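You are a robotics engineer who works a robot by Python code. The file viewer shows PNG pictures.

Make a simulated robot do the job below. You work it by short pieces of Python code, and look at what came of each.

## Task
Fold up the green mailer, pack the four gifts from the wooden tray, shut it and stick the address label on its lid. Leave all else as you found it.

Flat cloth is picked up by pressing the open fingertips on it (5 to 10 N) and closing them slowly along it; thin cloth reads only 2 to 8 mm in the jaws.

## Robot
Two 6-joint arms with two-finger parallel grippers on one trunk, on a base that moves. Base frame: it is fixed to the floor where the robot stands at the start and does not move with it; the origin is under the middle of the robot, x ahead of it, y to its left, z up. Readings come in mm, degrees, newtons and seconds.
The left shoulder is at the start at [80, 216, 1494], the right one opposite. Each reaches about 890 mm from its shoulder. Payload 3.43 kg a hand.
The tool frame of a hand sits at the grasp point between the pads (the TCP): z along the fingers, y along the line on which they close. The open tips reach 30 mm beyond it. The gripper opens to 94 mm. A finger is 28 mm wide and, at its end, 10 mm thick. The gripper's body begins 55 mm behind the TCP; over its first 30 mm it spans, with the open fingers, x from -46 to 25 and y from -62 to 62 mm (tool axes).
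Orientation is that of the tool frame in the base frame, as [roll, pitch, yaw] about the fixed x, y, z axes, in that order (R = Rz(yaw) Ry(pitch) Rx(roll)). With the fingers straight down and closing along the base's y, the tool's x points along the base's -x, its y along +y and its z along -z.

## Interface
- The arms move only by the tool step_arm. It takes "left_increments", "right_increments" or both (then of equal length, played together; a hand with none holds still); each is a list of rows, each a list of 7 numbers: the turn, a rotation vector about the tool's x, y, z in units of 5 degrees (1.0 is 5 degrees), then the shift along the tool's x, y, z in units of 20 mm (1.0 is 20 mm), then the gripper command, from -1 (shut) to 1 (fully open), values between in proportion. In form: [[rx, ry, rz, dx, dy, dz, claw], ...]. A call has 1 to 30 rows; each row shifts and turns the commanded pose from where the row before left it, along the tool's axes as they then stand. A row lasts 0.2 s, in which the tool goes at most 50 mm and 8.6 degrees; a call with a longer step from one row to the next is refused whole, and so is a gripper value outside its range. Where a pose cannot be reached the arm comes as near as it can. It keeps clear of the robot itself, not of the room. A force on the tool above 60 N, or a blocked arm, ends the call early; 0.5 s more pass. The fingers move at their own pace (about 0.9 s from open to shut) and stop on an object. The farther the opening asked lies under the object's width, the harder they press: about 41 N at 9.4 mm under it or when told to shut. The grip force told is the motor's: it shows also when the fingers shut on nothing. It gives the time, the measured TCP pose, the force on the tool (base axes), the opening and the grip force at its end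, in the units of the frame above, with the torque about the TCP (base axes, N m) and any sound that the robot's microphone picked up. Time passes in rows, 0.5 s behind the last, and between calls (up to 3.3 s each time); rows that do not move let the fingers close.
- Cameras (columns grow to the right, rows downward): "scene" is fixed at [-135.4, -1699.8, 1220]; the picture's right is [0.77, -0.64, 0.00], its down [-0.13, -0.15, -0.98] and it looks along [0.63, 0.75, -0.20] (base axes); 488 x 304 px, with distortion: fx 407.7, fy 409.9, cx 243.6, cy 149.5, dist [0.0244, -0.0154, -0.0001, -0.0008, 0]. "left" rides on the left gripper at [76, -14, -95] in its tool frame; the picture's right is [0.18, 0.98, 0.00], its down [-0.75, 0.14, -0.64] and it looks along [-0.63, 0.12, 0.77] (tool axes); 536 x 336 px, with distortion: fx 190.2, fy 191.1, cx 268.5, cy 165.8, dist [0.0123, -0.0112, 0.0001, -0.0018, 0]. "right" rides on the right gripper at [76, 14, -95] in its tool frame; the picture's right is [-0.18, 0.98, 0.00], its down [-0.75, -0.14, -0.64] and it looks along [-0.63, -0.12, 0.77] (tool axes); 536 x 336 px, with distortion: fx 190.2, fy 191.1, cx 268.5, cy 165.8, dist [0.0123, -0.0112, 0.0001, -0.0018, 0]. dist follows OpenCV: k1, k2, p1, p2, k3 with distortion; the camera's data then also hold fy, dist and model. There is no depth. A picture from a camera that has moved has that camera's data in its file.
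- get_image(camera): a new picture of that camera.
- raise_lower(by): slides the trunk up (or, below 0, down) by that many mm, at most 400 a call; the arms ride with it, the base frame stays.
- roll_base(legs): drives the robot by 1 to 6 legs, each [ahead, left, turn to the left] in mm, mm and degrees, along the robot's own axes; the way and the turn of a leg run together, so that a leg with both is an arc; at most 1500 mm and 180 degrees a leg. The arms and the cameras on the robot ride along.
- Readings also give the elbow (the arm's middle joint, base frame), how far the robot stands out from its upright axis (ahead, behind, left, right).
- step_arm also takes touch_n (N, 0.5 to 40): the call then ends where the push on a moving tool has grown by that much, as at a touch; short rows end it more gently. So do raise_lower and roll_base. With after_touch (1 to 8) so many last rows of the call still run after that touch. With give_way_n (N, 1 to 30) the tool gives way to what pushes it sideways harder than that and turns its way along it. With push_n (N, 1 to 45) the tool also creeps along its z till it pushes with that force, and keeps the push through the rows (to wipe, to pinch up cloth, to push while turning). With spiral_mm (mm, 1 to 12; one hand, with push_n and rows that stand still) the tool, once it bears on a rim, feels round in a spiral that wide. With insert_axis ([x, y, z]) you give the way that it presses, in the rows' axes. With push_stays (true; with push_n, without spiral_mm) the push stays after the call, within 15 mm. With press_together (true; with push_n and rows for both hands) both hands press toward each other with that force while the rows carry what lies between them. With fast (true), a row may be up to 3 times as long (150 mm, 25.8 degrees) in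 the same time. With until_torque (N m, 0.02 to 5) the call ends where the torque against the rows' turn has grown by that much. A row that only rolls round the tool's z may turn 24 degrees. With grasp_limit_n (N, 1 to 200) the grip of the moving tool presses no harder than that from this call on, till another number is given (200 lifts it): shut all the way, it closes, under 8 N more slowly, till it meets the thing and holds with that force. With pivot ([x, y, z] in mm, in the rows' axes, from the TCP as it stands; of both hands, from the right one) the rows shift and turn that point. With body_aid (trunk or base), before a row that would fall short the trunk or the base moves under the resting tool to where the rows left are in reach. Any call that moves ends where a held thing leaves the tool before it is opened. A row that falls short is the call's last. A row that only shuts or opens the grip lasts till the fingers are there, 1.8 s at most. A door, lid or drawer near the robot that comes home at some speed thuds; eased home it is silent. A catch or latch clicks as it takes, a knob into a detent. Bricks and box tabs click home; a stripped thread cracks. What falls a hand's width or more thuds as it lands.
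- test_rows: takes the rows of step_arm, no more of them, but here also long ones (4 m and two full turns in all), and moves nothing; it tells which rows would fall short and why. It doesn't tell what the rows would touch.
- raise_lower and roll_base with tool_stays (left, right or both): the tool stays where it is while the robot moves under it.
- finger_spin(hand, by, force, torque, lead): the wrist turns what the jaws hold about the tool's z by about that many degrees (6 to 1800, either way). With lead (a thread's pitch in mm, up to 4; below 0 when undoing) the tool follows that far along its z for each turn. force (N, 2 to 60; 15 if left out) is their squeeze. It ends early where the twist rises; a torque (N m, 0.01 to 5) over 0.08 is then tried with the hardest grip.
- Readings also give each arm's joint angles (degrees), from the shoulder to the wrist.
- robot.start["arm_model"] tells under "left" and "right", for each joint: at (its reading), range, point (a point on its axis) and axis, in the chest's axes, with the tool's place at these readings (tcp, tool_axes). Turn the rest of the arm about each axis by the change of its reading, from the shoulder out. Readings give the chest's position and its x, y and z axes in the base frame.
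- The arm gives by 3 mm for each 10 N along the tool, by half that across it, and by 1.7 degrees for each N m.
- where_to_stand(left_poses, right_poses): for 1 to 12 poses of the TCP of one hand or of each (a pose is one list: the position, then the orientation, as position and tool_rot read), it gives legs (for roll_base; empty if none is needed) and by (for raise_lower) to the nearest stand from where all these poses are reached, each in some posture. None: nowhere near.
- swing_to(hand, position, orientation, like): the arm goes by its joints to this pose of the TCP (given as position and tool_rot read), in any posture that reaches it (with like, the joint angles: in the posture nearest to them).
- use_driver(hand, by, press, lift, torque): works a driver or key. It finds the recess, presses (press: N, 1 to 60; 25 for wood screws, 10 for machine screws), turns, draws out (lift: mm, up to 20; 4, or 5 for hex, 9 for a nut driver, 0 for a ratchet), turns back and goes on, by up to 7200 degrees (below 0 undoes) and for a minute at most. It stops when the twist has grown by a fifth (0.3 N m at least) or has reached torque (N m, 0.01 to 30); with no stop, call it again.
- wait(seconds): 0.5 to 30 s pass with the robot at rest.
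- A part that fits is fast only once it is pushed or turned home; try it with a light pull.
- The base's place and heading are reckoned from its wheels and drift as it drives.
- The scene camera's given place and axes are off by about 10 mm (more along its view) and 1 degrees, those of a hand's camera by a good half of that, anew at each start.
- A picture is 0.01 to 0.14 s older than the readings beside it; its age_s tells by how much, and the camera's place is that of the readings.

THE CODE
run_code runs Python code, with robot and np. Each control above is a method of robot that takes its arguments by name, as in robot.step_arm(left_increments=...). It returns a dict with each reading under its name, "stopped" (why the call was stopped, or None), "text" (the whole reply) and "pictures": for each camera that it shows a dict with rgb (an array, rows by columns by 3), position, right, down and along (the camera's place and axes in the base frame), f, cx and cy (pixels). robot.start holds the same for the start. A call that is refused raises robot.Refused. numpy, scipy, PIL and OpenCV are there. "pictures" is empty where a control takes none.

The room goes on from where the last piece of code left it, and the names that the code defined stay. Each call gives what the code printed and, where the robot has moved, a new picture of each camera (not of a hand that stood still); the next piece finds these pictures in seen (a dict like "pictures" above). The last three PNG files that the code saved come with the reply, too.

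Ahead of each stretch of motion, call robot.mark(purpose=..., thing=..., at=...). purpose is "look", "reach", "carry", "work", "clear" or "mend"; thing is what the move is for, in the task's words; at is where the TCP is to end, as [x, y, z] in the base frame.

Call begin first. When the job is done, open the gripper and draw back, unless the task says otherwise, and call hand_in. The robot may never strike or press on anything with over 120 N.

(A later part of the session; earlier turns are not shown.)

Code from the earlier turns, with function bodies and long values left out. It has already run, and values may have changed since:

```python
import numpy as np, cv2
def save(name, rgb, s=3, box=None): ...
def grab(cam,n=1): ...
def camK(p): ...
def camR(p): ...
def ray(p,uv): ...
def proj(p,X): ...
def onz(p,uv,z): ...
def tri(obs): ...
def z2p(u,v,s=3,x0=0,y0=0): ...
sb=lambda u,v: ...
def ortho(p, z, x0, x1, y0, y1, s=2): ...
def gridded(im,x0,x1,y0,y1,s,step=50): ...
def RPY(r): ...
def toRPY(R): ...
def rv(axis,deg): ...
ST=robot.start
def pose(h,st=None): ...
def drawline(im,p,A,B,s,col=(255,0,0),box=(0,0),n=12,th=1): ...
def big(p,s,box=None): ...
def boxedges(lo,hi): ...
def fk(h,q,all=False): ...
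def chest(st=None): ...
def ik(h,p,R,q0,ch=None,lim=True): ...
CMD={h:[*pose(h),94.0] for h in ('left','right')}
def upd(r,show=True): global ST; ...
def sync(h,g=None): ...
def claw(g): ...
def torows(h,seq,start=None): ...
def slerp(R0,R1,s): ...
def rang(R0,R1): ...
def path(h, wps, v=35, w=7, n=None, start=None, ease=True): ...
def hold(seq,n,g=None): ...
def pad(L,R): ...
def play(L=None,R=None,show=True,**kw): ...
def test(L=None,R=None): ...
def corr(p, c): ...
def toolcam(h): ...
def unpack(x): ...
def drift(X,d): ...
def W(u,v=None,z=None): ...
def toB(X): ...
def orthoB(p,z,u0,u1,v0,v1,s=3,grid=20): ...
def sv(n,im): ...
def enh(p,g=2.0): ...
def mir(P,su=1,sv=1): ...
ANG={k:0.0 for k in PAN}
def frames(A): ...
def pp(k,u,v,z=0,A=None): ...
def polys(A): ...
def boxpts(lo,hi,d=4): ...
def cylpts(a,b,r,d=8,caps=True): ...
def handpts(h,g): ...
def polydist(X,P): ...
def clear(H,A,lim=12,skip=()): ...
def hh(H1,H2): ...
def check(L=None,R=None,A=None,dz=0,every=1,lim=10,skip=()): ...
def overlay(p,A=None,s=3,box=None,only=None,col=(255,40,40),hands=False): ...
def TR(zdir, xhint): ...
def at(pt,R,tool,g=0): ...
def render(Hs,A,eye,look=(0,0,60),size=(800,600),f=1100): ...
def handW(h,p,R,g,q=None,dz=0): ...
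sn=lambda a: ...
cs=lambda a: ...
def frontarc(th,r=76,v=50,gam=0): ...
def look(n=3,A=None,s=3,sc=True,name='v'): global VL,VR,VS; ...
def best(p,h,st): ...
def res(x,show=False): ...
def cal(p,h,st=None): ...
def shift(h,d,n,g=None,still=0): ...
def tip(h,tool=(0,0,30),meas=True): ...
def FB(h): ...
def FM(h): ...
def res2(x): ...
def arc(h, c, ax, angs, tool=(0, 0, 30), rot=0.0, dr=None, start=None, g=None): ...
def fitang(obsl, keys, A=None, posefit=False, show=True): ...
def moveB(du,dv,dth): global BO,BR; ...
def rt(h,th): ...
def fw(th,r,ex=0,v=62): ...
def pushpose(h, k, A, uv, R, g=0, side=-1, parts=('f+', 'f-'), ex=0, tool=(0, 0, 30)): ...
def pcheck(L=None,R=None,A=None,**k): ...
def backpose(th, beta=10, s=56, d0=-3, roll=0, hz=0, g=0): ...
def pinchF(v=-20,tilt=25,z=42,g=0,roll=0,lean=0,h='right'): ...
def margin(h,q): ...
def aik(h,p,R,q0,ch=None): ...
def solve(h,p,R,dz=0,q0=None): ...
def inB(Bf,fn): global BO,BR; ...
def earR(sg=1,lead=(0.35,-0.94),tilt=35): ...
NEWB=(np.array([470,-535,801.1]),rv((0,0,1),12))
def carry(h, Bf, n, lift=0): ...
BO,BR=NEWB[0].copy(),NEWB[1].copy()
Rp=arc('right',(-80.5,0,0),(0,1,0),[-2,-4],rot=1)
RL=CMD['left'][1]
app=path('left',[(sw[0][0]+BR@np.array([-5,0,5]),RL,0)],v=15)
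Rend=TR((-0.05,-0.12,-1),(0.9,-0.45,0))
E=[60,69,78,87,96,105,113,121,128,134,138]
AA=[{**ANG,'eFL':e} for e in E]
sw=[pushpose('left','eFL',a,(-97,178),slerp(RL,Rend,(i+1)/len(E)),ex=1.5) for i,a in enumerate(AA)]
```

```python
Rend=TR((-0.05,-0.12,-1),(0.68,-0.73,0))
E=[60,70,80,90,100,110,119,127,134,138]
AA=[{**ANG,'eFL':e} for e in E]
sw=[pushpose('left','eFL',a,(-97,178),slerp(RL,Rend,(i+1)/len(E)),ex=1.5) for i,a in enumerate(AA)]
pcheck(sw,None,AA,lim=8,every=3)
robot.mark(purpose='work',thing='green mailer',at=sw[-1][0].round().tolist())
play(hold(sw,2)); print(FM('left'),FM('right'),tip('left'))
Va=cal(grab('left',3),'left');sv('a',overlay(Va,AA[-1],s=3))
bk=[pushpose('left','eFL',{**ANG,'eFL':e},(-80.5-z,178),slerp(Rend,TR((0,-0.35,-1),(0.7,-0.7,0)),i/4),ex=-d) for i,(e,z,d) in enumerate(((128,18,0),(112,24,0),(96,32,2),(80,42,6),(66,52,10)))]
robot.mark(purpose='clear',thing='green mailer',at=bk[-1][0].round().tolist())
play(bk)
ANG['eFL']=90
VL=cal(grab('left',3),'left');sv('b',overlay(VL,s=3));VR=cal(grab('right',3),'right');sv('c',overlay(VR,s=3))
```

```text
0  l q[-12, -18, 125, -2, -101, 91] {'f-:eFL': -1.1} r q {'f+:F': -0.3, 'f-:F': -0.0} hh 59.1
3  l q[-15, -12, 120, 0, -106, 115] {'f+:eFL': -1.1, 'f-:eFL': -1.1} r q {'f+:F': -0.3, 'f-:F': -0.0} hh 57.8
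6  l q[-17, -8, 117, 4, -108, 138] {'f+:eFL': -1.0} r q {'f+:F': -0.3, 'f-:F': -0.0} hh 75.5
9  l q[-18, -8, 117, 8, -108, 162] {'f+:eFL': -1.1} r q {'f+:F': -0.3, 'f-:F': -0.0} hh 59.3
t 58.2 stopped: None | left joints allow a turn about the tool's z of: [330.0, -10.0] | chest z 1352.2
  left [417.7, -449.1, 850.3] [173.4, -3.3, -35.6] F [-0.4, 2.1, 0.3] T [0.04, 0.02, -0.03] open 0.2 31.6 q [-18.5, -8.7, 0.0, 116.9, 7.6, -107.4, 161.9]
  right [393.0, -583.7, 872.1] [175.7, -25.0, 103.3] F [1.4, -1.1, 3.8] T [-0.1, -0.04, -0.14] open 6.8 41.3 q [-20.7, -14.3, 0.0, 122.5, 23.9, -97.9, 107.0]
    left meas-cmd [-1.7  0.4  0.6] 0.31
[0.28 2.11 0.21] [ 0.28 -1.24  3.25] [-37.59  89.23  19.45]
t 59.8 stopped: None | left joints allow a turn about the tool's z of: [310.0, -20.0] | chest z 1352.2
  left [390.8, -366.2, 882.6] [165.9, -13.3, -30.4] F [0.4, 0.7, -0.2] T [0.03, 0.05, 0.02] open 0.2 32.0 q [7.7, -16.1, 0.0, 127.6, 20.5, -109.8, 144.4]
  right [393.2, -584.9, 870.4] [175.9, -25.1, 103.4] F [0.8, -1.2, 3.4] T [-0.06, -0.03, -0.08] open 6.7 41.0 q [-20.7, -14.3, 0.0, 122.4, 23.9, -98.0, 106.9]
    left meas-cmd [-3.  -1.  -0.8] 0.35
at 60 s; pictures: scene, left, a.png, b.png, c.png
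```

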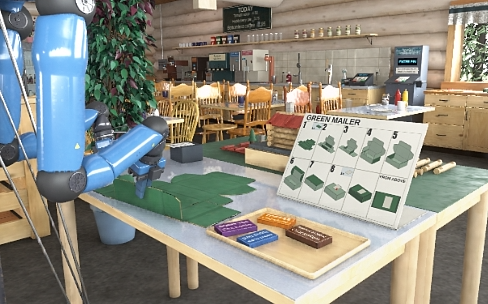

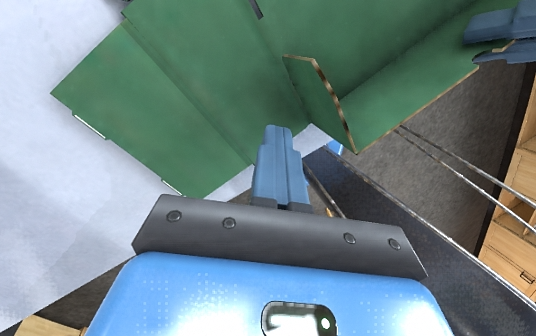

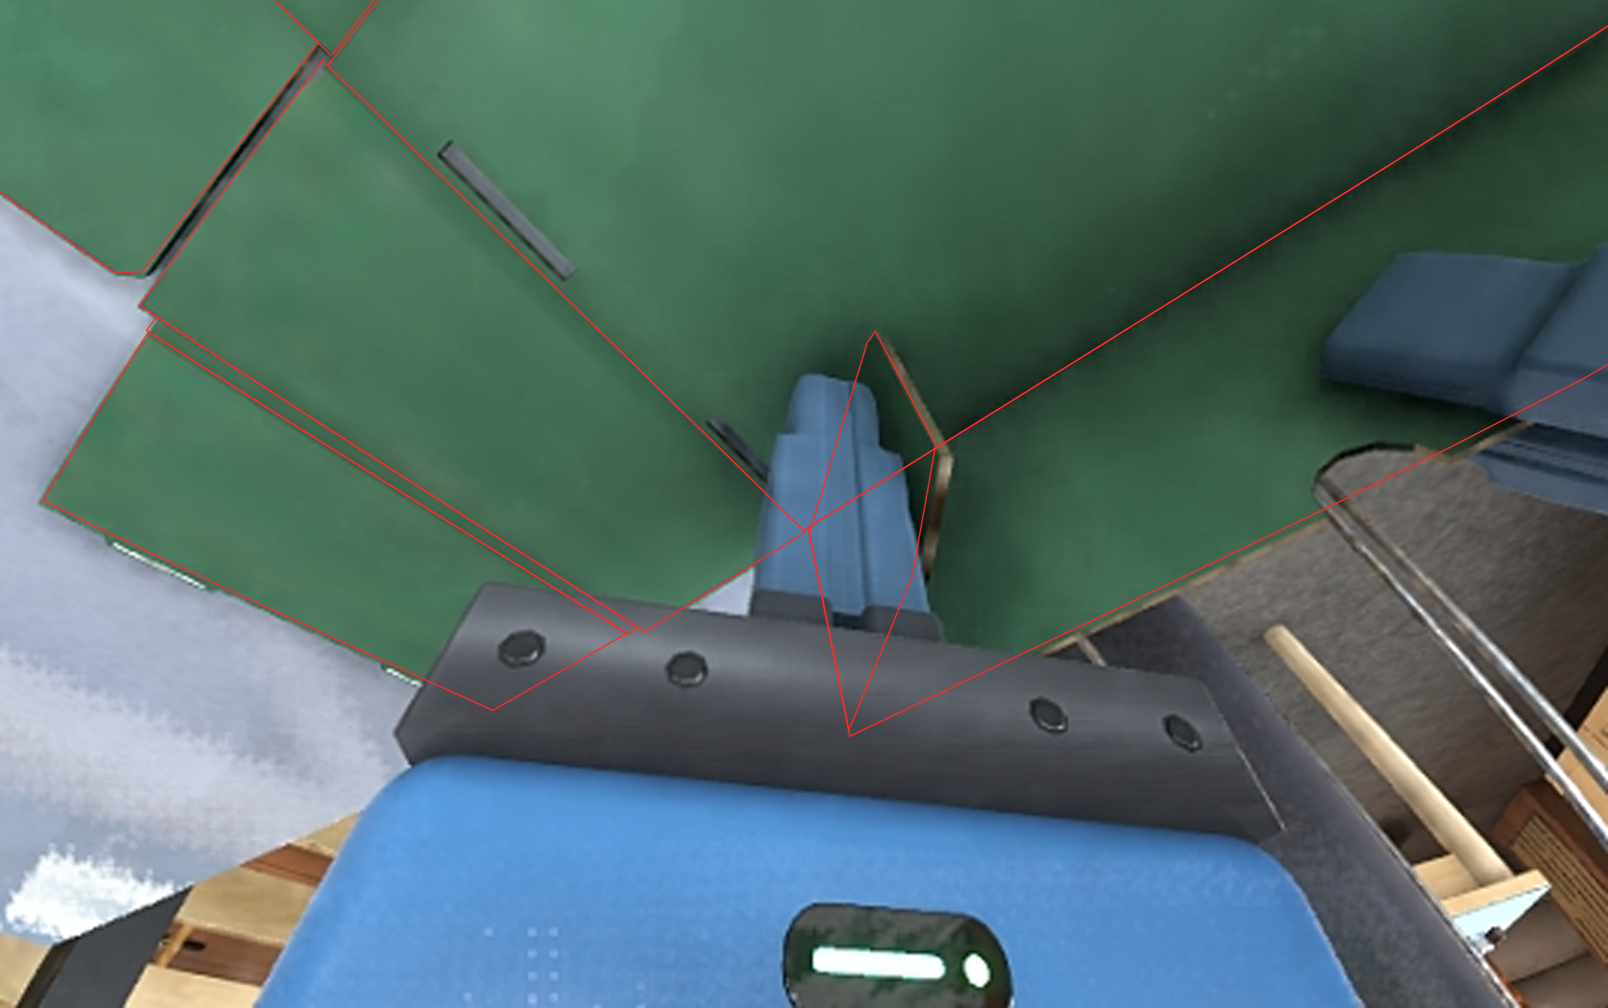

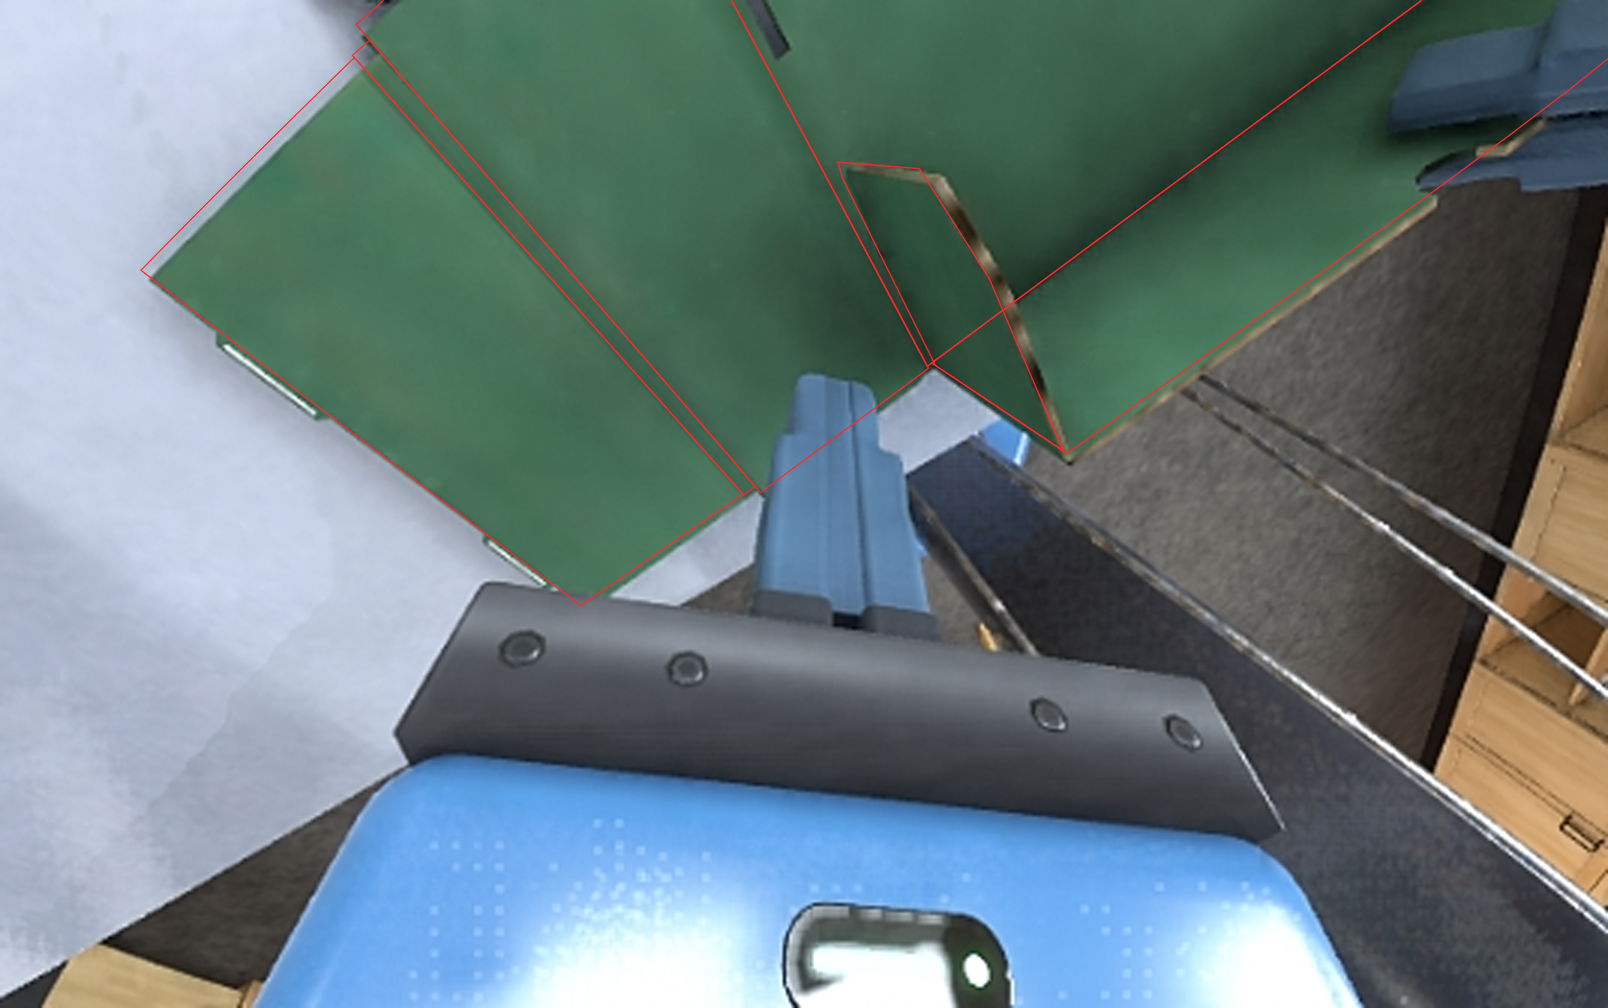

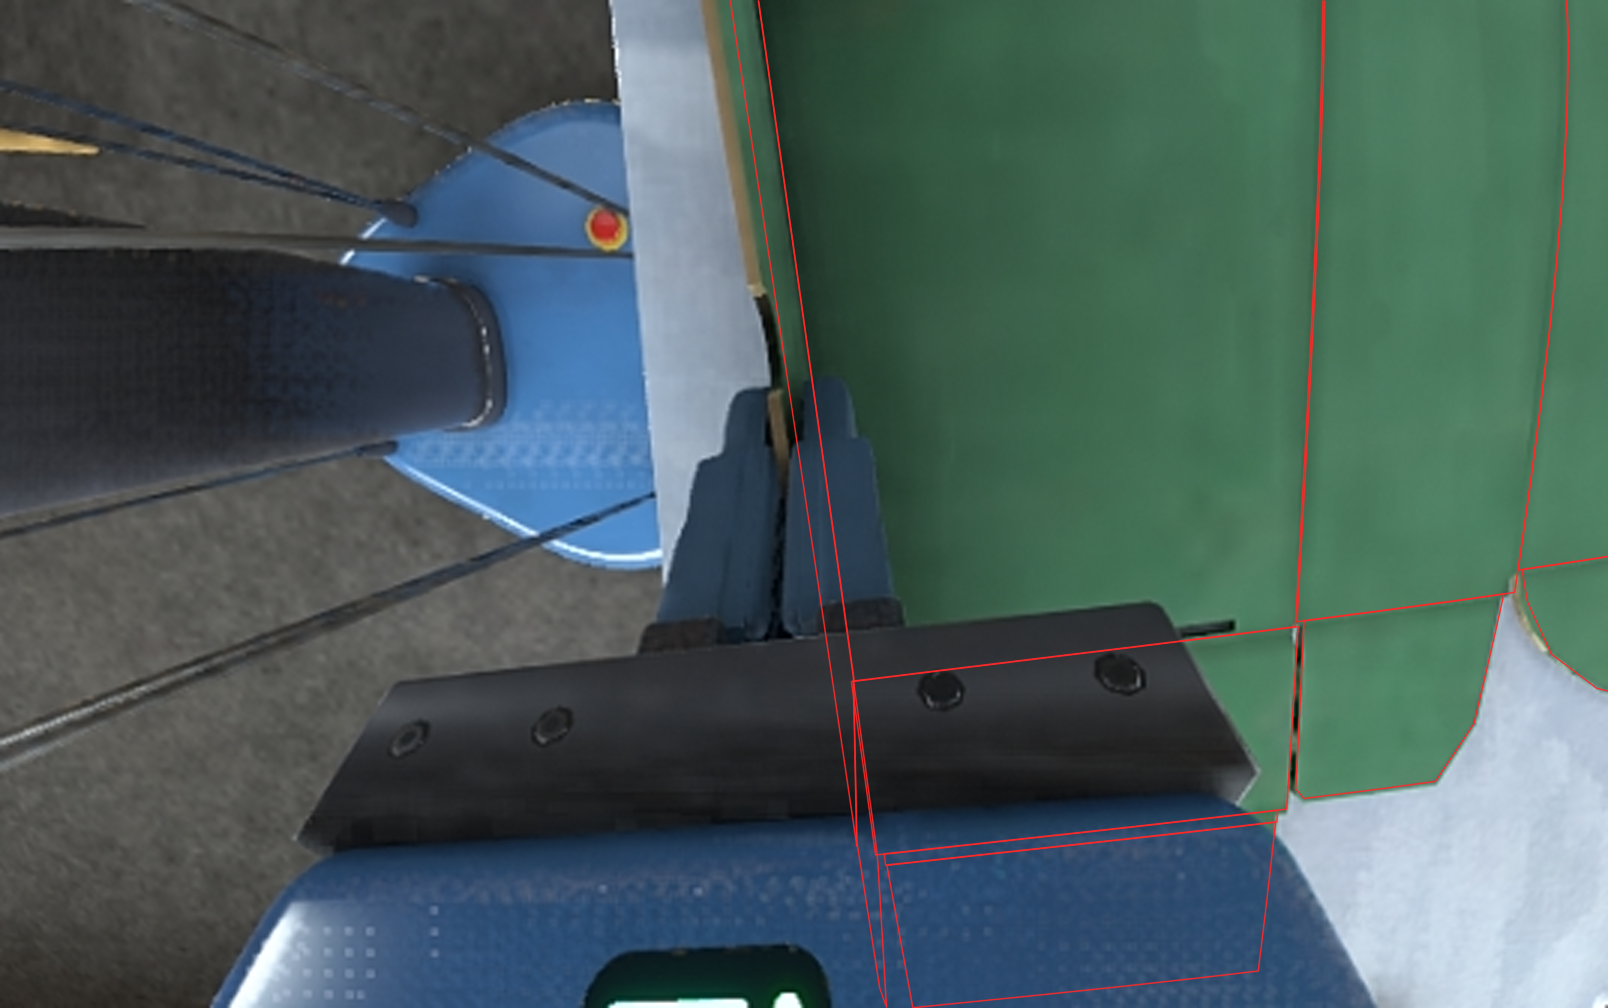

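```python
moveB(-1.0,0.5,0.3); ANG['eFL']=90.5
FLATB=(BO.copy(),BR.copy())
def rolled(phi,droop=0,c=(0,-285,0)):
    Rr=rv((1,0,0),phi); c=np.array(c,float); Rd=rv((0,1,0),droop); hF=np.array([-80.5,0,0])
    o=c+Rr@((hF+Rd@(-hF))-c); return (FLATB[0]+FLATB[1]@o,FLATB[1]@Rr@Rd)
PHI=9; RB=rolled(PHI,2.8)
pre=inB(RB,lambda:backpose(0,beta=10,s=70,d0=88,g=44))
gr=inB(RB,lambda:backpose(0,beta=10,s=55,d0=-2,g=44))
p,R,g=CMD['left']
mid=at((60,225,85),slerp(R,pre[1],.5),(0,0,30),30)
Lp=path('left',[mid,pre],n=16,w=8.2)
rr=arc('right',(0,-285,0),(1,0,0),[0.6,2,4,6,8,PHI],rot=1)
Rp=hold([tuple(CMD['right'])],10)+rr
for i in range(0,17,2):
    Bf=rolled(([0]*11+[0.6,2,4,6,8,PHI])[i],0); inB(Bf,lambda:check([pad(Lp,Rp)[0][i]],[Rp[i]],lim=25,skip=()))
inB(RB,lambda:check([gr],[Rp[-1]],lim=25))
print(toB(pre[0]),toB(gr[0]),max(np.linalg.norm(r[:3])*5 for r in torows('left',Lp))); test(Lp+path('left',[gr],start=pre,n=4),Rp)
```

```text
0  l q[10, -14, 126, 23, -112, 144] {} r q[-21, -14, 122, 24, -98, 106] {'f+:F': -1.1, 'f-:F': -1.1, 'body:F': 22.2} hh 149.3
0  l q[18, -6, 118, 31, -118, 145] ERR 3 {} r q[-21, -14, 122, 24, -98, 106] {'f+:F': -1.1, 'f-:F': -1.1, 'body:F': 22.2} hh 183.0
0  l q[23, 1, 108, 39, -122, 149] ERR 7 {} r q[-21, -14, 122, 24, -98, 106] {'f+:F': -1.1, 'f-:F': -1.1, 'body:F': 22.2} hh 217.8
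0  l q[27, 7, 98, 46, -125, 152] ERR 10 {} r q[-21, -14, 122, 24, -98, 106] {'f+:F': -1.1, 'f-:F': -1.1, 'body:F': 22.2} hh 231.5
0  l q[29, 13, 86, 53, -124, 155] ERR 9 {} r q[-21, -14, 122, 24, -98, 106] {'f+:F': -1.1, 'f-:F': -1.1, 'body:F': 22.2} hh 235.5
0  l q[30, 18, 72, 58, -121, 157] ERR 6 {} r q[-21, -14, 122, 24, -98, 106] {'f+:F': -1.1, 'f-:F': -1.1, 'body:F': 22.2} hh 239.4
0  l q[30, 24, 56, 63, -118, 157] ERR 3 {} r q[-19, -14, 123, 26, -99, 106] {'f+:F': -1.1, 'f-:F': -1.1, 'body:F': 22.2} hh 254.6
0  l q[29, 34, 31, 66, -114, 151] {'f-:eBL': 14.9, 'f-:table': -18.1, 'body:table': -22.2, 'cam:table': -10.3, 'wrist:table': -9.3, 'arm:table': 13.5} r q[-15, -14, 125, 31, -101, 104] {'f+:F': -1.1, 'f-:F': -1.1, 'body:F': 22.2} hh 288.1
0  l q[29, 43, 12, 64, -110, 143] ERR 1 {'f+:eBL': 16.4, 'f+:table': 10.4, 'f-:table': -48.6, 'body:table': -57.5, 'cam:table': -49.9, 'wrist:table': -54.2, 'arm:table': -25.1} r q[-11, -14, 126, 35, -103, 103] {'f+:F': -1.1, 'f-:F': -1.1, 'body:F': 22.2} hh 308.2
0  l q[20, 27, 40, 73, -106, 157] {'f+:B': 20.9, 'f+:eBL': 20.9, 'f+:lid': 23.3, 'f+:dL': 23.9, 'f+:table': 23.1, 'f-:B': 20.9, 'f-:eBL': 20.9, 'f-:lid': 23.3, 'f-:dL': 23.9, 'f-:table': -35.9, 'body:eBL': 7.2, 'body:Lo': 24.8, 'body:table': -43.9, 'cam:table': -33.7, 'wrist:table': -40.9, 'arm:Li': 19.6, 'arm:table': -24.8} r q[-11, -14, 126, 35, -103, 103] {'f+:F': -1.1, 'f-:F': 0.0, 'body:F': 22.1} hh 238.5
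[155.93 235.39  70.71] [140.94 146.38  57.36] 4.89319927112121
left hand would fall short: row 3, 4, 5, 6, 7, 8, 9, 11 (row 3: joint 5 at its end (1 is at the shoulder); short by 17.0 mm and 5.0 degrees; another posture of the arm reaches the last pose; with body_aid the robot looks for a place from which the rows are in reach)
at 60 s; pictures: scene
```

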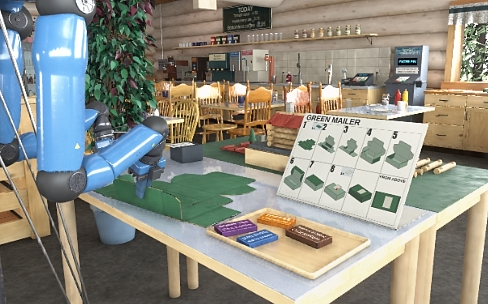

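```python
def clear(H,A,lim=12,skip=()):
    out={}; PL=polys(A)
    for k,X in H.items():
        Xb=toB(X)
        for n,P in PL.items():
            if n in ('Ls','Rs') or (k,n) in skip or n in skip: continue
            m=((Xb>P.min(0)-lim-2)&(Xb<P.max(0)+lim+2)).all(1)
            if m.any():
                d=polydist(Xb[m],P).min()
                if d<lim: out[k+':'+n]=round(float(d),1)
        m=X[:,0]>389-0.056*(X[:,1]+1225)-lim
        if m.any() and X[m,2].min()-800<lim: out[k+':table']=round(float(X[m,2].min()-800),1)
    return out
def fkW(h,q):
    c,C=chest(); T,Rt=fk(h,q); u,s_,vt=np.linalg.svd(C@Rt); return C@T+c,u@vt
def jpath(h,wps,v=40,w=8.0,n=None,start=None,q0=None):
    cur=start or CMD[h]; K=[cur]+list(wps); Q=[]; q=np.array(q0 if q0 is not None else ST[h+'_joint angles'],float)
    for k in K:
        q,e=solve(h,k[0],k[1],0,q); Q.append(q)
        if e>0: print('waypoint out of reach',round(e,1),q.round())
    Q=np.array(Q); G=np.array([k[2] for k in K],float); m=len(K)-1
    err=[(k[0]-fkW(h,q)[0],k[1]@fkW(h,q)[1].T) for k,q in zip(K,Q)]
    from scipy.interpolate import PchipInterpolator
    tt=np.r_[0,np.cumsum([max(np.linalg.norm(b[0]-a[0])/v,rang(a[1],b[1])/w,0.3) for a,b in zip(K,K[1:])])]
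    fq=PchipInterpolator(tt,Q); S=np.linspace(0,tt[-1],60*m+1)
    def ev(s_):
        p,R=fkW(h,fq(s_)); i=min(np.searchsorted(tt,s_,side='right')-1,m-1); f=(s_-tt[i])/(tt[i+1]-tt[i])
        return (p+(1-f)*err[i][0]+f*err[i+1][0],slerp(err[i][1],err[i+1][1],f)@R,float(np.interp(s_,tt,G)))
    D=[ev(s_) for s_ in S]; cum=np.r_[0,np.cumsum([max(np.linalg.norm(b[0]-a[0])/v,rang(a[1],b[1])/w,1e-5) for a,b in zip(D,D[1:])])]
    n=max(n or 0,int(np.ceil(cum[-1]+1))); sp=np.ones(n); sp[0]=sp[-1]=.5
    return [ev(np.interp(c_,cum,S)) for c_ in np.cumsum(sp)/sp.sum()*cum[-1]]
pre=inB(RB,lambda:backpose(0,beta=2,s=57,d0=88,g=44))
mid=at((40,215,75),TR((0.12,-0.8,-0.6),(0.9,0.1,-0.1)),(0,0,30),25)
Lp=jpath('left',[mid,pre],n=15); n=len(Lp)
ph=[0]*(n-5)+[0.6,2,4,6,8,PHI]
Rp=hold([tuple(CMD['right'])],n-6)+rr
for i in list(range(0,n,2))+[n]:
    inB(rolled(ph[i],0),lambda:check([pad(Lp,Rp)[0][i]],[Rp[i]],lim=20))
ins=path('left',[gr],start=pre,n=5)
inB(RB,lambda:check(ins,[Rp[-1]],lim=20))
test(hold(Lp,1)+ins,Rp)
```

```text
waypoint out of reach 5.6 [  35.   -3.    0.  105.   55. -112. -178.]
0  l q[8, -16, 127, 21, -110, 140] {} r q[-21, -14, 122, 24, -98, 106] {'f+:F': -1.1, 'f-:F': -1.1} hh 143.4
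0  l q[9, -16, 127, 21, -111, 124] {} r q[-21, -14, 122, 24, -98, 106] {'f+:F': -1.1, 'f-:F': -1.1} hh 137.8
0  l q[10, -16, 127, 22, -111, 107] {} r q[-21, -14, 122, 24, -98, 106] {'f+:F': -1.1, 'f-:F': -1.1} hh 122.9
0  l q[11, -15, 127, 23, -111, 90] {} r q[-21, -14, 122, 24, -98, 106] {'f+:F': -1.1, 'f-:F': -1.1} hh 113.8
0  l q[12, -15, 127, 23, -111, 74] {} r q[-21, -14, 122, 24, -98, 106] {'f+:F': -1.1, 'f-:F': -1.1} hh 113.8
0  l q[13, -15, 127, 24, -111, 57] {} r q[-21, -14, 122, 24, -98, 106] {'f+:F': -1.1, 'f-:F': -1.1} hh 123.0
0  l q[14, -15, 127, 25, -111, 41] {} r q[-21, -14, 122, 24, -98, 106] {'f+:F': -1.1, 'f-:F': -1.1} hh 139.4
0  l q[15, -15, 127, 25, -111, 24] {} r q[-21, -14, 122, 24, -98, 106] {'f+:F': -1.1, 'f-:F': -1.1} hh 161.2
0  l q[16, -15, 127, 26, -111, 7] {} r q[-21, -14, 122, 24, -98, 106] {'f+:F': -1.1, 'f-:F': -1.1} hh 166.4
0  l q[17, -15, 126, 27, -111, -10] {} r q[-21, -14, 122, 24, -98, 106] {'f+:F': -1.1, 'f-:F': -1.1} hh 174.2
0  l q[18, -15, 126, 28, -111, -26] {} r q[-21, -14, 122, 24, -98, 106] {'f+:F': -1.1, 'f-:F': -1.1} hh 170.3
0  l q[19, -15, 126, 29, -111, -43] {} r q[-21, -14, 122, 24, -98, 106] {'f+:F': -1.1, 'f-:F': -1.1} hh 165.5
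0  l q[21, -14, 125, 30, -111, -60] {} r q[-21, -14, 122, 24, -98, 106] {'f+:F': -1.1, 'f-:F': -1.1} hh 167.0
0  l q[22, -14, 125, 31, -111, -77] {} r q[-21, -14, 122, 24, -98, 106] {'f+:F': -1.1, 'f-:F': -1.1} hh 175.1
0  l q[23, -14, 124, 33, -111, -93] {} r q[-21, -14, 122, 24, -98, 106] {'f+:F': -1.1, 'f-:F': -1.1} hh 188.8
0  l q[25, -13, 123, 34, -111, -110] {} r q[-21, -14, 122, 24, -98, 106] {'f+:F': -1.1, 'f-:F': -1.1} hh 198.9
0  l q[27, -13, 122, 36, -111, -127] {} r q[-21, -14, 122, 24, -98, 106] {'f+:F': -1.1, 'f-:F': -1.1} hh 196.9
0  l q[29, -12, 120, 38, -111, -144] {} r q[-21, -14, 122, 24, -98, 106] {'f+:F': -1.1, 'f-:F': -1.1} hh 198.4
0  l q[31, -10, 118, 42, -111, -161] {} r q[-21, -14, 122, 24, -98, 106] {'f+:F': -1.1, 'f-:F': -1.1} hh 207.9
0  l q[34, -6, 111, 49, -112, -176] ERR 4 {} r q[-21, -14, 122, 24, -98, 106] {'f+:F': -1.1, 'f-:F': -1.1} hh 229.8
0  l q[35, -1, 101, 57, -112, -169] {} r q[-21, -14, 122, 24, -98, 106] {'f+:F': -1.1, 'f-:F': -1.1} hh 235.4
0  l q[35, 1, 98, 59, -111, -154] {} r q[-21, -14, 122, 24, -98, 106] {'f+:F': -1.1, 'f-:F': -1.1} hh 243.0
0  l q[35, 2, 95, 60, -111, -139] {} r q[-21, -14, 122, 24, -98, 106] {'f+:F': -1.1, 'f-:F': -1.1} hh 243.2
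0  l q[35, 3, 92, 61, -111, -124] {} r q[-21, -14, 122, 24, -98, 106] {'f+:F': -1.1, 'f-:F': -1.1} hh 243.2
0  l q[35, 5, 89, 62, -111, -109] {} r q[-21, -14, 122, 24, -98, 106] {'f+:F': -1.1, 'f-:F': -1.1} hh 242.9
0  l q[35, 6, 87, 63, -111, -94] {} r q[-21, -14, 122, 24, -98, 106] {'f+:F': -1.1, 'f-:F': -1.1} hh 242.7
0  l q[35, 7, 84, 63, -111, -79] {} r q[-21, -14, 122, 24, -98, 106] {'f+:F': -1.1, 'f-:F': -1.1} hh 242.7
0  l q[34, 8, 82, 64, -111, -63] {} r q[-21, -14, 122, 24, -98, 106] {'f+:F': -1.1, 'f-:F': -1.1} hh 242.9
0  l q[34, 9, 79, 65, -111, -48] {} r q[-21, -14, 122, 24, -98, 106] {'f+:F': -1.1, 'f-:F': -1.1} hh 243.2
0  l q[34, 11, 77, 65, -111, -33] {} r q[-21, -14, 122, 24, -98, 106] {'f+:F': -1.1, 'f-:F': -1.1} hh 243.8
0  l q[34, 12, 74, 66, -111, -18] {} r q[-21, -14, 122, 24, -98, 106] {'f+:F': -1.1, 'f-:F': -1.1} hh 244.4
0  l q[34, 13, 72, 67, -111, -3] {} r q[-21, -14, 122, 24, -98, 106] {'f+:F': -1.1, 'f-:F': -1.1} hh 245.0
0  l q[34, 14, 70, 67, -111, 12] {} r q[-21, -14, 122, 24, -98, 106] {'f+:F': -1.1, 'f-:F': -1.1} hh 245.6
0  l q[34, 15, 67, 68, -111, 27] {} r q[-21, -14, 122, 24, -98, 106] {'f+:F': -1.1, 'f-:F': -1.1} hh 246.1
0  l q[33, 16, 65, 68, -111, 43] {} r q[-21, -14, 122, 24, -98, 106] {'f+:F': -1.1, 'f-:F': -1.1} hh 246.7
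0  l q[33, 17, 63, 69, -111, 58] {} r q[-21, -14, 122, 24, -98, 106] {'f+:F': -1.1, 'f-:F': -1.1} hh 247.4
0  l q[33, 18, 61, 69, -111, 73] {} r q[-21, -14, 122, 24, -98, 106] {'f+:F': -1.1, 'f-:F': -1.1} hh 248.2
0  l q[33, 19, 58, 70, -111, 88] {} r q[-21, -14, 122, 24, -98, 106] {'f+:F': -1.1, 'f-:F': -1.1} hh 249.0
0  l q[33, 20, 56, 71, -111, 103] {} r q[-21, -14, 122, 24, -98, 106] {'f+:F': -1.1, 'f-:F': -1.1} hh 250.0
0  l q[32, 21, 54, 71, -111, 118] {'body:table': 19.1} r q[-21, -14, 122, 24, -98, 106] {'f+:F': -1.1, 'f-:F': -1.1} hh 251.1
0  l q[32, 22, 52, 72, -111, 133] {} r q[-20, -14, 123, 25, -98, 106] {'f+:F': -1.1, 'f-:F': -1.1} hh 254.1
0  l q[32, 23, 49, 72, -111, 149] {'f-:eBL': 13.3} r q[-17, -14, 124, 29, -100, 105] {'f+:F': -1.1, 'f-:F': -1.1} hh 266.3
0  l q[32, 24, 48, 73, -111, 160] {} r q[-12, -14, 126, 34, -103, 103] {'f+:F': -1.1, 'f-:F': -1.1} hh 282.1
0  l q[32, 24, 48, 73, -111, 160] {'f+:eBL': 15.0} r q[-11, -14, 126, 35, -103, 103] {'f+:F': -1.1, 'f-:F': -1.1} hh 286.1
0  l q[30, 24, 47, 73, -110, 160] {} r q[-11, -14, 126, 35, -103, 103] {'f+:F': -1.1, 'f-:F': 0.0} hh 281.9
1  l q[27, 25, 46, 73, -109, 159] {} r q[-11, -14, 126, 35, -103, 103] {'f+:F': -1.1, 'f-:F': 0.0} hh 273.6
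2  l q[24, 25, 44, 73, -108, 159] {} r q[-11, -14, 126, 35, -103, 103] {'f+:F': -1.1, 'f-:F': 0.0} hh 258.8
3  l q[21, 26, 42, 73, -107, 158] {'body:eBL': 17.3} r q[-11, -14, 126, 35, -103, 103] {'f+:F': -1.1, 'f-:F': 0.0} hh 244.9
4  l q[20, 27, 40, 73, -106, 157] {'body:eBL': 7.2, 'arm:Li': 19.6} r q[-11, -14, 126, 35, -103, 103] {'f+:F': -1.1, 'f-:F': 0.0} hh 238.5
every row is in reach
at 60 s; pictures: scene
```

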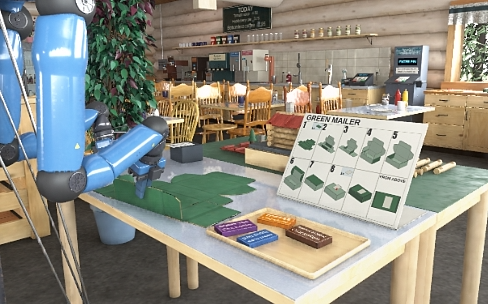

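```python
Lp=jpath('left',[pre],n=14); n=len(Lp)
ph=[0]*(n-4)+[0.6,2,4,6,8,PHI]
Rp=hold([tuple(CMD['right'])],n-5)+rr
for i in list(range(0,n+2,2)):
    inB(rolled(ph[i],0),lambda:check([pad(Lp,Rp)[0][i]],[Rp[i]],lim=20))
print(n,len(Rp),[toB(s_[0]).round().tolist() for s_ in Lp[::3]])
test(Lp,Rp)
```

```text
0  l q[9, -14, 124, 23, -110, 145] {} r q[-21, -14, 122, 24, -98, 106] {'f+:F': -1.1, 'f-:F': -1.1} hh 146.0
0  l q[13, -7, 111, 31, -111, 148] {'f+:eFL': 15.9, 'f-:Lo': 13.1, 'f-:table': 15.3} r q[-21, -14, 122, 24, -98, 106] {'f+:F': -1.1, 'f-:F': -1.1} hh 163.8
0  l q[16, -1, 98, 40, -111, 150] {'f+:Lo': 14.8, 'f+:table': 17.0, 'f-:Lo': -1.0, 'f-:table': 0.8} r q[-21, -14, 122, 24, -98, 106] {'f+:F': -1.1, 'f-:F': -1.1} hh 173.5
0  l q[20, 5, 86, 48, -111, 152] {'f+:Lo': 19.0, 'f-:eBL': 15.2, 'f-:Lo': -1.1, 'f-:Li': 14.8, 'f-:table': -3.7} r q[-21, -14, 122, 24, -98, 106] {'f+:F': -1.1, 'f-:F': -1.1} hh 186.5
0  l q[24, 11, 74, 56, -111, 155] {'f-:eBL': 0.7, 'f-:Lo': -1.1, 'f-:Li': 9.8, 'f-:table': 1.1} r q[-21, -14, 122, 24, -98, 106] {'f+:F': -1.1, 'f-:F': -1.1} hh 209.0
0  l q[27, 17, 62, 63, -111, 157] {'f-:eBL': 5.9, 'f-:Lo': 11.1, 'f-:Li': 19.6, 'f-:table': 13.0, 'body:Li': 17.4} r q[-20, -14, 123, 25, -98, 106] {'f+:F': -1.1, 'f-:F': -1.1} hh 234.4
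0  l q[31, 23, 51, 71, -111, 159] {'f-:eBL': 5.3, 'body:Li': 16.0} r q[-17, -14, 124, 29, -100, 105] {'f+:F': -1.1, 'f-:F': -1.1} hh 262.3
0  l q[32, 24, 48, 73, -111, 160] {} r q[-12, -14, 126, 34, -103, 103] {'f+:F': -1.1, 'f-:F': -1.1} hh 282.1
14 16 [[-34.0, 177.0, 74.0], [9.0, 170.0, 42.0], [52.0, 176.0, 33.0], [93.0, 196.0, 42.0], [133.0, 229.0, 67.0]]
every row is in reach
at 60 s; pictures: scene
```

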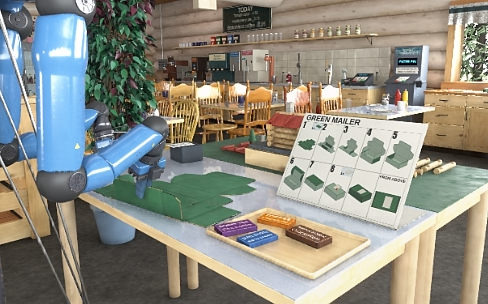

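```python
m=Lp[6]; mid=(m[0]+BR@np.array([0,35,38]),m[1],20)
Lp=jpath('left',[mid,pre],n=14); n=len(Lp)
ph=[0]*(n-3)+[0.6,2,4,6,8,PHI]
Rp=hold([tuple(CMD['right'])],n-4)+rr
for i in list(range(0,n+3,2)):
    inB(rolled(ph[i],0),lambda:check([pad(Lp,Rp)[0][i]],[Rp[i]],lim=20))
test(Lp,Rp)
```

```text
waypoint out of reach 3.7 [  25.    6.    0.   91.   49. -119.  154.]
0  l q[9, -14, 125, 23, -112, 145] {} r q[-21, -14, 122, 24, -98, 106] {'f+:F': -1.1, 'f-:F': -1.1} hh 146.9
0  l q[16, -7, 115, 31, -115, 148] {} r q[-21, -14, 122, 24, -98, 106] {'f+:F': -1.1, 'f-:F': -1.1} hh 174.8
0  l q[21, 0, 104, 40, -118, 152] ERR 3 {} r q[-21, -14, 122, 24, -98, 106] {'f+:F': -1.1, 'f-:F': -1.1} hh 198.5
0  l q[25, 6, 91, 49, -119, 154] ERR 4 {} r q[-21, -14, 122, 24, -98, 106] {'f+:F': -1.1, 'f-:F': -1.1} hh 217.4
0  l q[28, 13, 78, 57, -118, 156] ERR 3 {} r q[-21, -14, 122, 24, -98, 106] {'f+:F': -1.1, 'f-:F': -1.1} hh 232.9
0  l q[30, 18, 65, 64, -116, 158] {} r q[-21, -14, 122, 24, -98, 106] {'f+:F': -1.1, 'f-:F': -1.1} hh 241.1
0  l q[32, 23, 51, 71, -112, 160] {} r q[-19, -14, 123, 26, -99, 106] {'f+:F': -1.1, 'f-:F': -1.1} hh 258.1
0  l q[32, 24, 48, 73, -111, 160] {'f-:eBL': 13.1} r q[-15, -14, 125, 31, -101, 104] {'f+:F': -1.1, 'f-:F': -1.1} hh 274.3
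0  l q[32, 24, 48, 73, -111, 160] {'f+:eBL': 15.0} r q[-11, -14, 126, 35, -103, 103] {'f+:F': -1.1, 'f-:F': -1.1} hh 286.1
left hand would fall short: row 4, 5, 6, 7, 8, 9 (row 4: joint 5 at its end (1 is at the shoulder); short by 13.0 mm and 5.0 degrees; another posture of the arm reaches the last pose; with body_aid the robot looks for a place from which the rows are in reach)
at 60 s; pictures: scene
```

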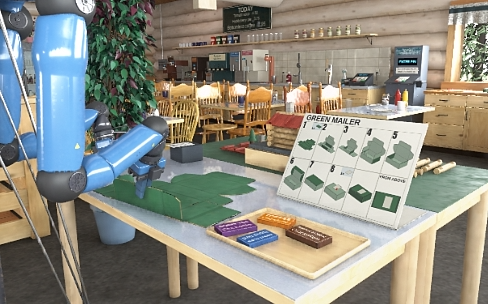

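```python
mid=(*fkW('left',np.array([25,2,0,92,49,-104,154.])),20); print(toB(mid[0]))
Lp=jpath('left',[mid,pre],n=13); n=len(Lp)
ph=[0]*(n-3)+[0.6,2,4,6,8,PHI]
Rp=hold([tuple(CMD['right'])],n-4)+rr
for i in list(range(0,n+3,2)):
    inB(rolled(ph[i],0),lambda:check([pad(Lp,Rp)[0][i]],[Rp[i]],lim=20))
test(Lp,Rp)
```

```text
[ 69.56 200.23  42.09]
0  l q[10, -14, 125, 23, -109, 145] {} r q[-21, -14, 122, 24, -98, 106] {'f+:F': -1.1, 'f-:F': -1.1} hh 147.6
0  l q[16, -9, 114, 32, -106, 149] {} r q[-21, -14, 122, 24, -98, 106] {'f+:F': -1.1, 'f-:F': -1.1} hh 179.7
0  l q[22, -3, 103, 42, -104, 152] {'f-:Lo': 9.6, 'f-:table': 11.8} r q[-21, -14, 122, 24, -98, 106] {'f+:F': -1.1, 'f-:F': -1.1} hh 200.1
0  l q[26, 3, 89, 51, -104, 154] {'f-:eBL': 6.4, 'f-:Lo': 2.7, 'f-:Li': 11.3, 'f-:table': 4.9} r q[-21, -14, 122, 24, -98, 106] {'f+:F': -1.1, 'f-:F': -1.1} hh 220.5
0  l q[29, 11, 75, 59, -105, 157] {'f-:eBL': 4.6, 'f-:Lo': 12.4, 'f-:Li': 17.4, 'f-:table': 6.7} r q[-21, -14, 122, 24, -98, 106] {'f+:F': -1.1, 'f-:F': -1.1} hh 233.8
0  l q[31, 18, 60, 67, -108, 159] {'f-:eBL': 14.7, 'f-:table': 19.5} r q[-20, -14, 123, 25, -98, 106] {'f+:F': -1.1, 'f-:F': -1.1} hh 244.3
0  l q[32, 24, 48, 73, -111, 160] {'f-:eBL': 12.2} r q[-17, -14, 124, 29, -100, 105] {'f+:F': -1.1, 'f-:F': -1.1} hh 267.1
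0  l q[32, 24, 48, 73, -111, 160] {} r q[-12, -14, 126, 34, -103, 103] {'f+:F': -1.1, 'f-:F': -1.1} hh 282.1
every row is in reach
at 60 s; pictures: scene
```

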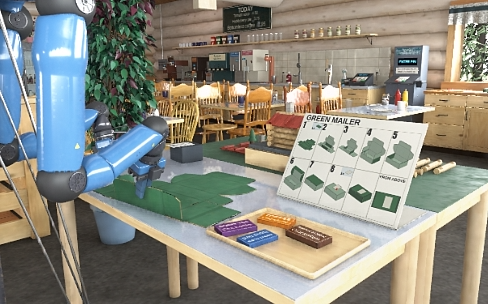

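```python
mid=(*fkW('left',np.array([26,4,0,95,49,-109,154.])),20); print(toB(mid[0]))
Lp=jpath('left',[mid,pre],n=13); n=len(Lp)
ph=[0]*(n-3)+[0.6,2,4,6,8,PHI]
Rp=hold([tuple(CMD['right'])],n-4)+rr
for i in list(range(0,n+3,2)):
    inB(rolled(ph[i],0),lambda:check([pad(Lp,Rp)[0][i]],[Rp[i]],lim=20))
test(Lp,Rp)
```

```text
[ 75.84 212.27  69.54]
0  l q[10, -14, 125, 23, -110, 145] {} r q[-21, -14, 122, 24, -98, 106] {'f+:F': -1.1, 'f-:F': -1.1} hh 147.8
0  l q[17, -7, 115, 33, -109, 149] {} r q[-21, -14, 122, 24, -98, 106] {'f+:F': -1.1, 'f-:F': -1.1} hh 184.0
0  l q[23, -1, 103, 43, -109, 152] {} r q[-21, -14, 122, 24, -98, 106] {'f+:F': -1.1, 'f-:F': -1.1} hh 215.0
0  l q[27, 7, 90, 52, -109, 155] {} r q[-21, -14, 122, 24, -98, 106] {'f+:F': -1.1, 'f-:F': -1.1} hh 231.0
0  l q[30, 13, 75, 61, -109, 157] {} r q[-21, -14, 122, 24, -98, 106] {'f+:F': -1.1, 'f-:F': -1.1} hh 236.5
0  l q[31, 20, 60, 68, -110, 159] {} r q[-20, -14, 123, 25, -98, 106] {'f+:F': -1.1, 'f-:F': -1.1} hh 247.5
0  l q[32, 24, 48, 73, -111, 160] {'f-:eBL': 12.2} r q[-17, -14, 124, 29, -100, 105] {'f+:F': -1.1, 'f-:F': -1.1} hh 267.1
0  l q[32, 24, 48, 73, -111, 160] {} r q[-12, -14, 126, 34, -103, 103] {'f+:F': -1.1, 'f-:F': -1.1} hh 282.1
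every row is in reach
at 60 s; pictures: scene
```

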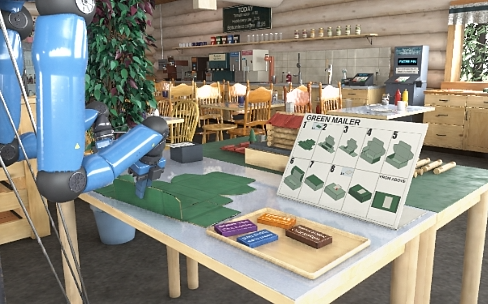

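```python
robot.mark(purpose='reach',thing='green mailer',at=pre[0].round().tolist())
play(Lp,Rp)
BO,BR=RB[0].copy(),RB[1].copy(); ANG['F']=87-2.8
look()
```

```text
t 63.9 stopped: None | left joints allow a turn about the tool's z of: [330.0, -10.0] / right joints allow a turn about the tool's z of: [60.0, -270.0] | chest z 1352.2
  left [559.5, -274.4, 871.5] [99.1, 3.0, 9.9] F [-0.1, 0.3, -0.2] T [0.04, -0.04, -0.02] open 43.8 0.0 q [31.8, 24.2, 0.0, 48.0, 72.4, -110.8, 159.9]
  right [396.5, -597.7, 910.1] [175.2, -33.9, 103.7] F [0.4, -0.4, -0.8] T [-0.12, -0.02, 0.04] open 6.7 40.8 q [-11.6, -14.4, 0.0, 126.7, 34.6, -103.2, 103.3]
    left meas-cmd [-0.   0.1 -1.2] 0.21
    right meas-cmd [-0.9  0.   1.7] 0.16
at 64 s; pictures: scene, right, left, vl.png, vr.png, vs.png
```

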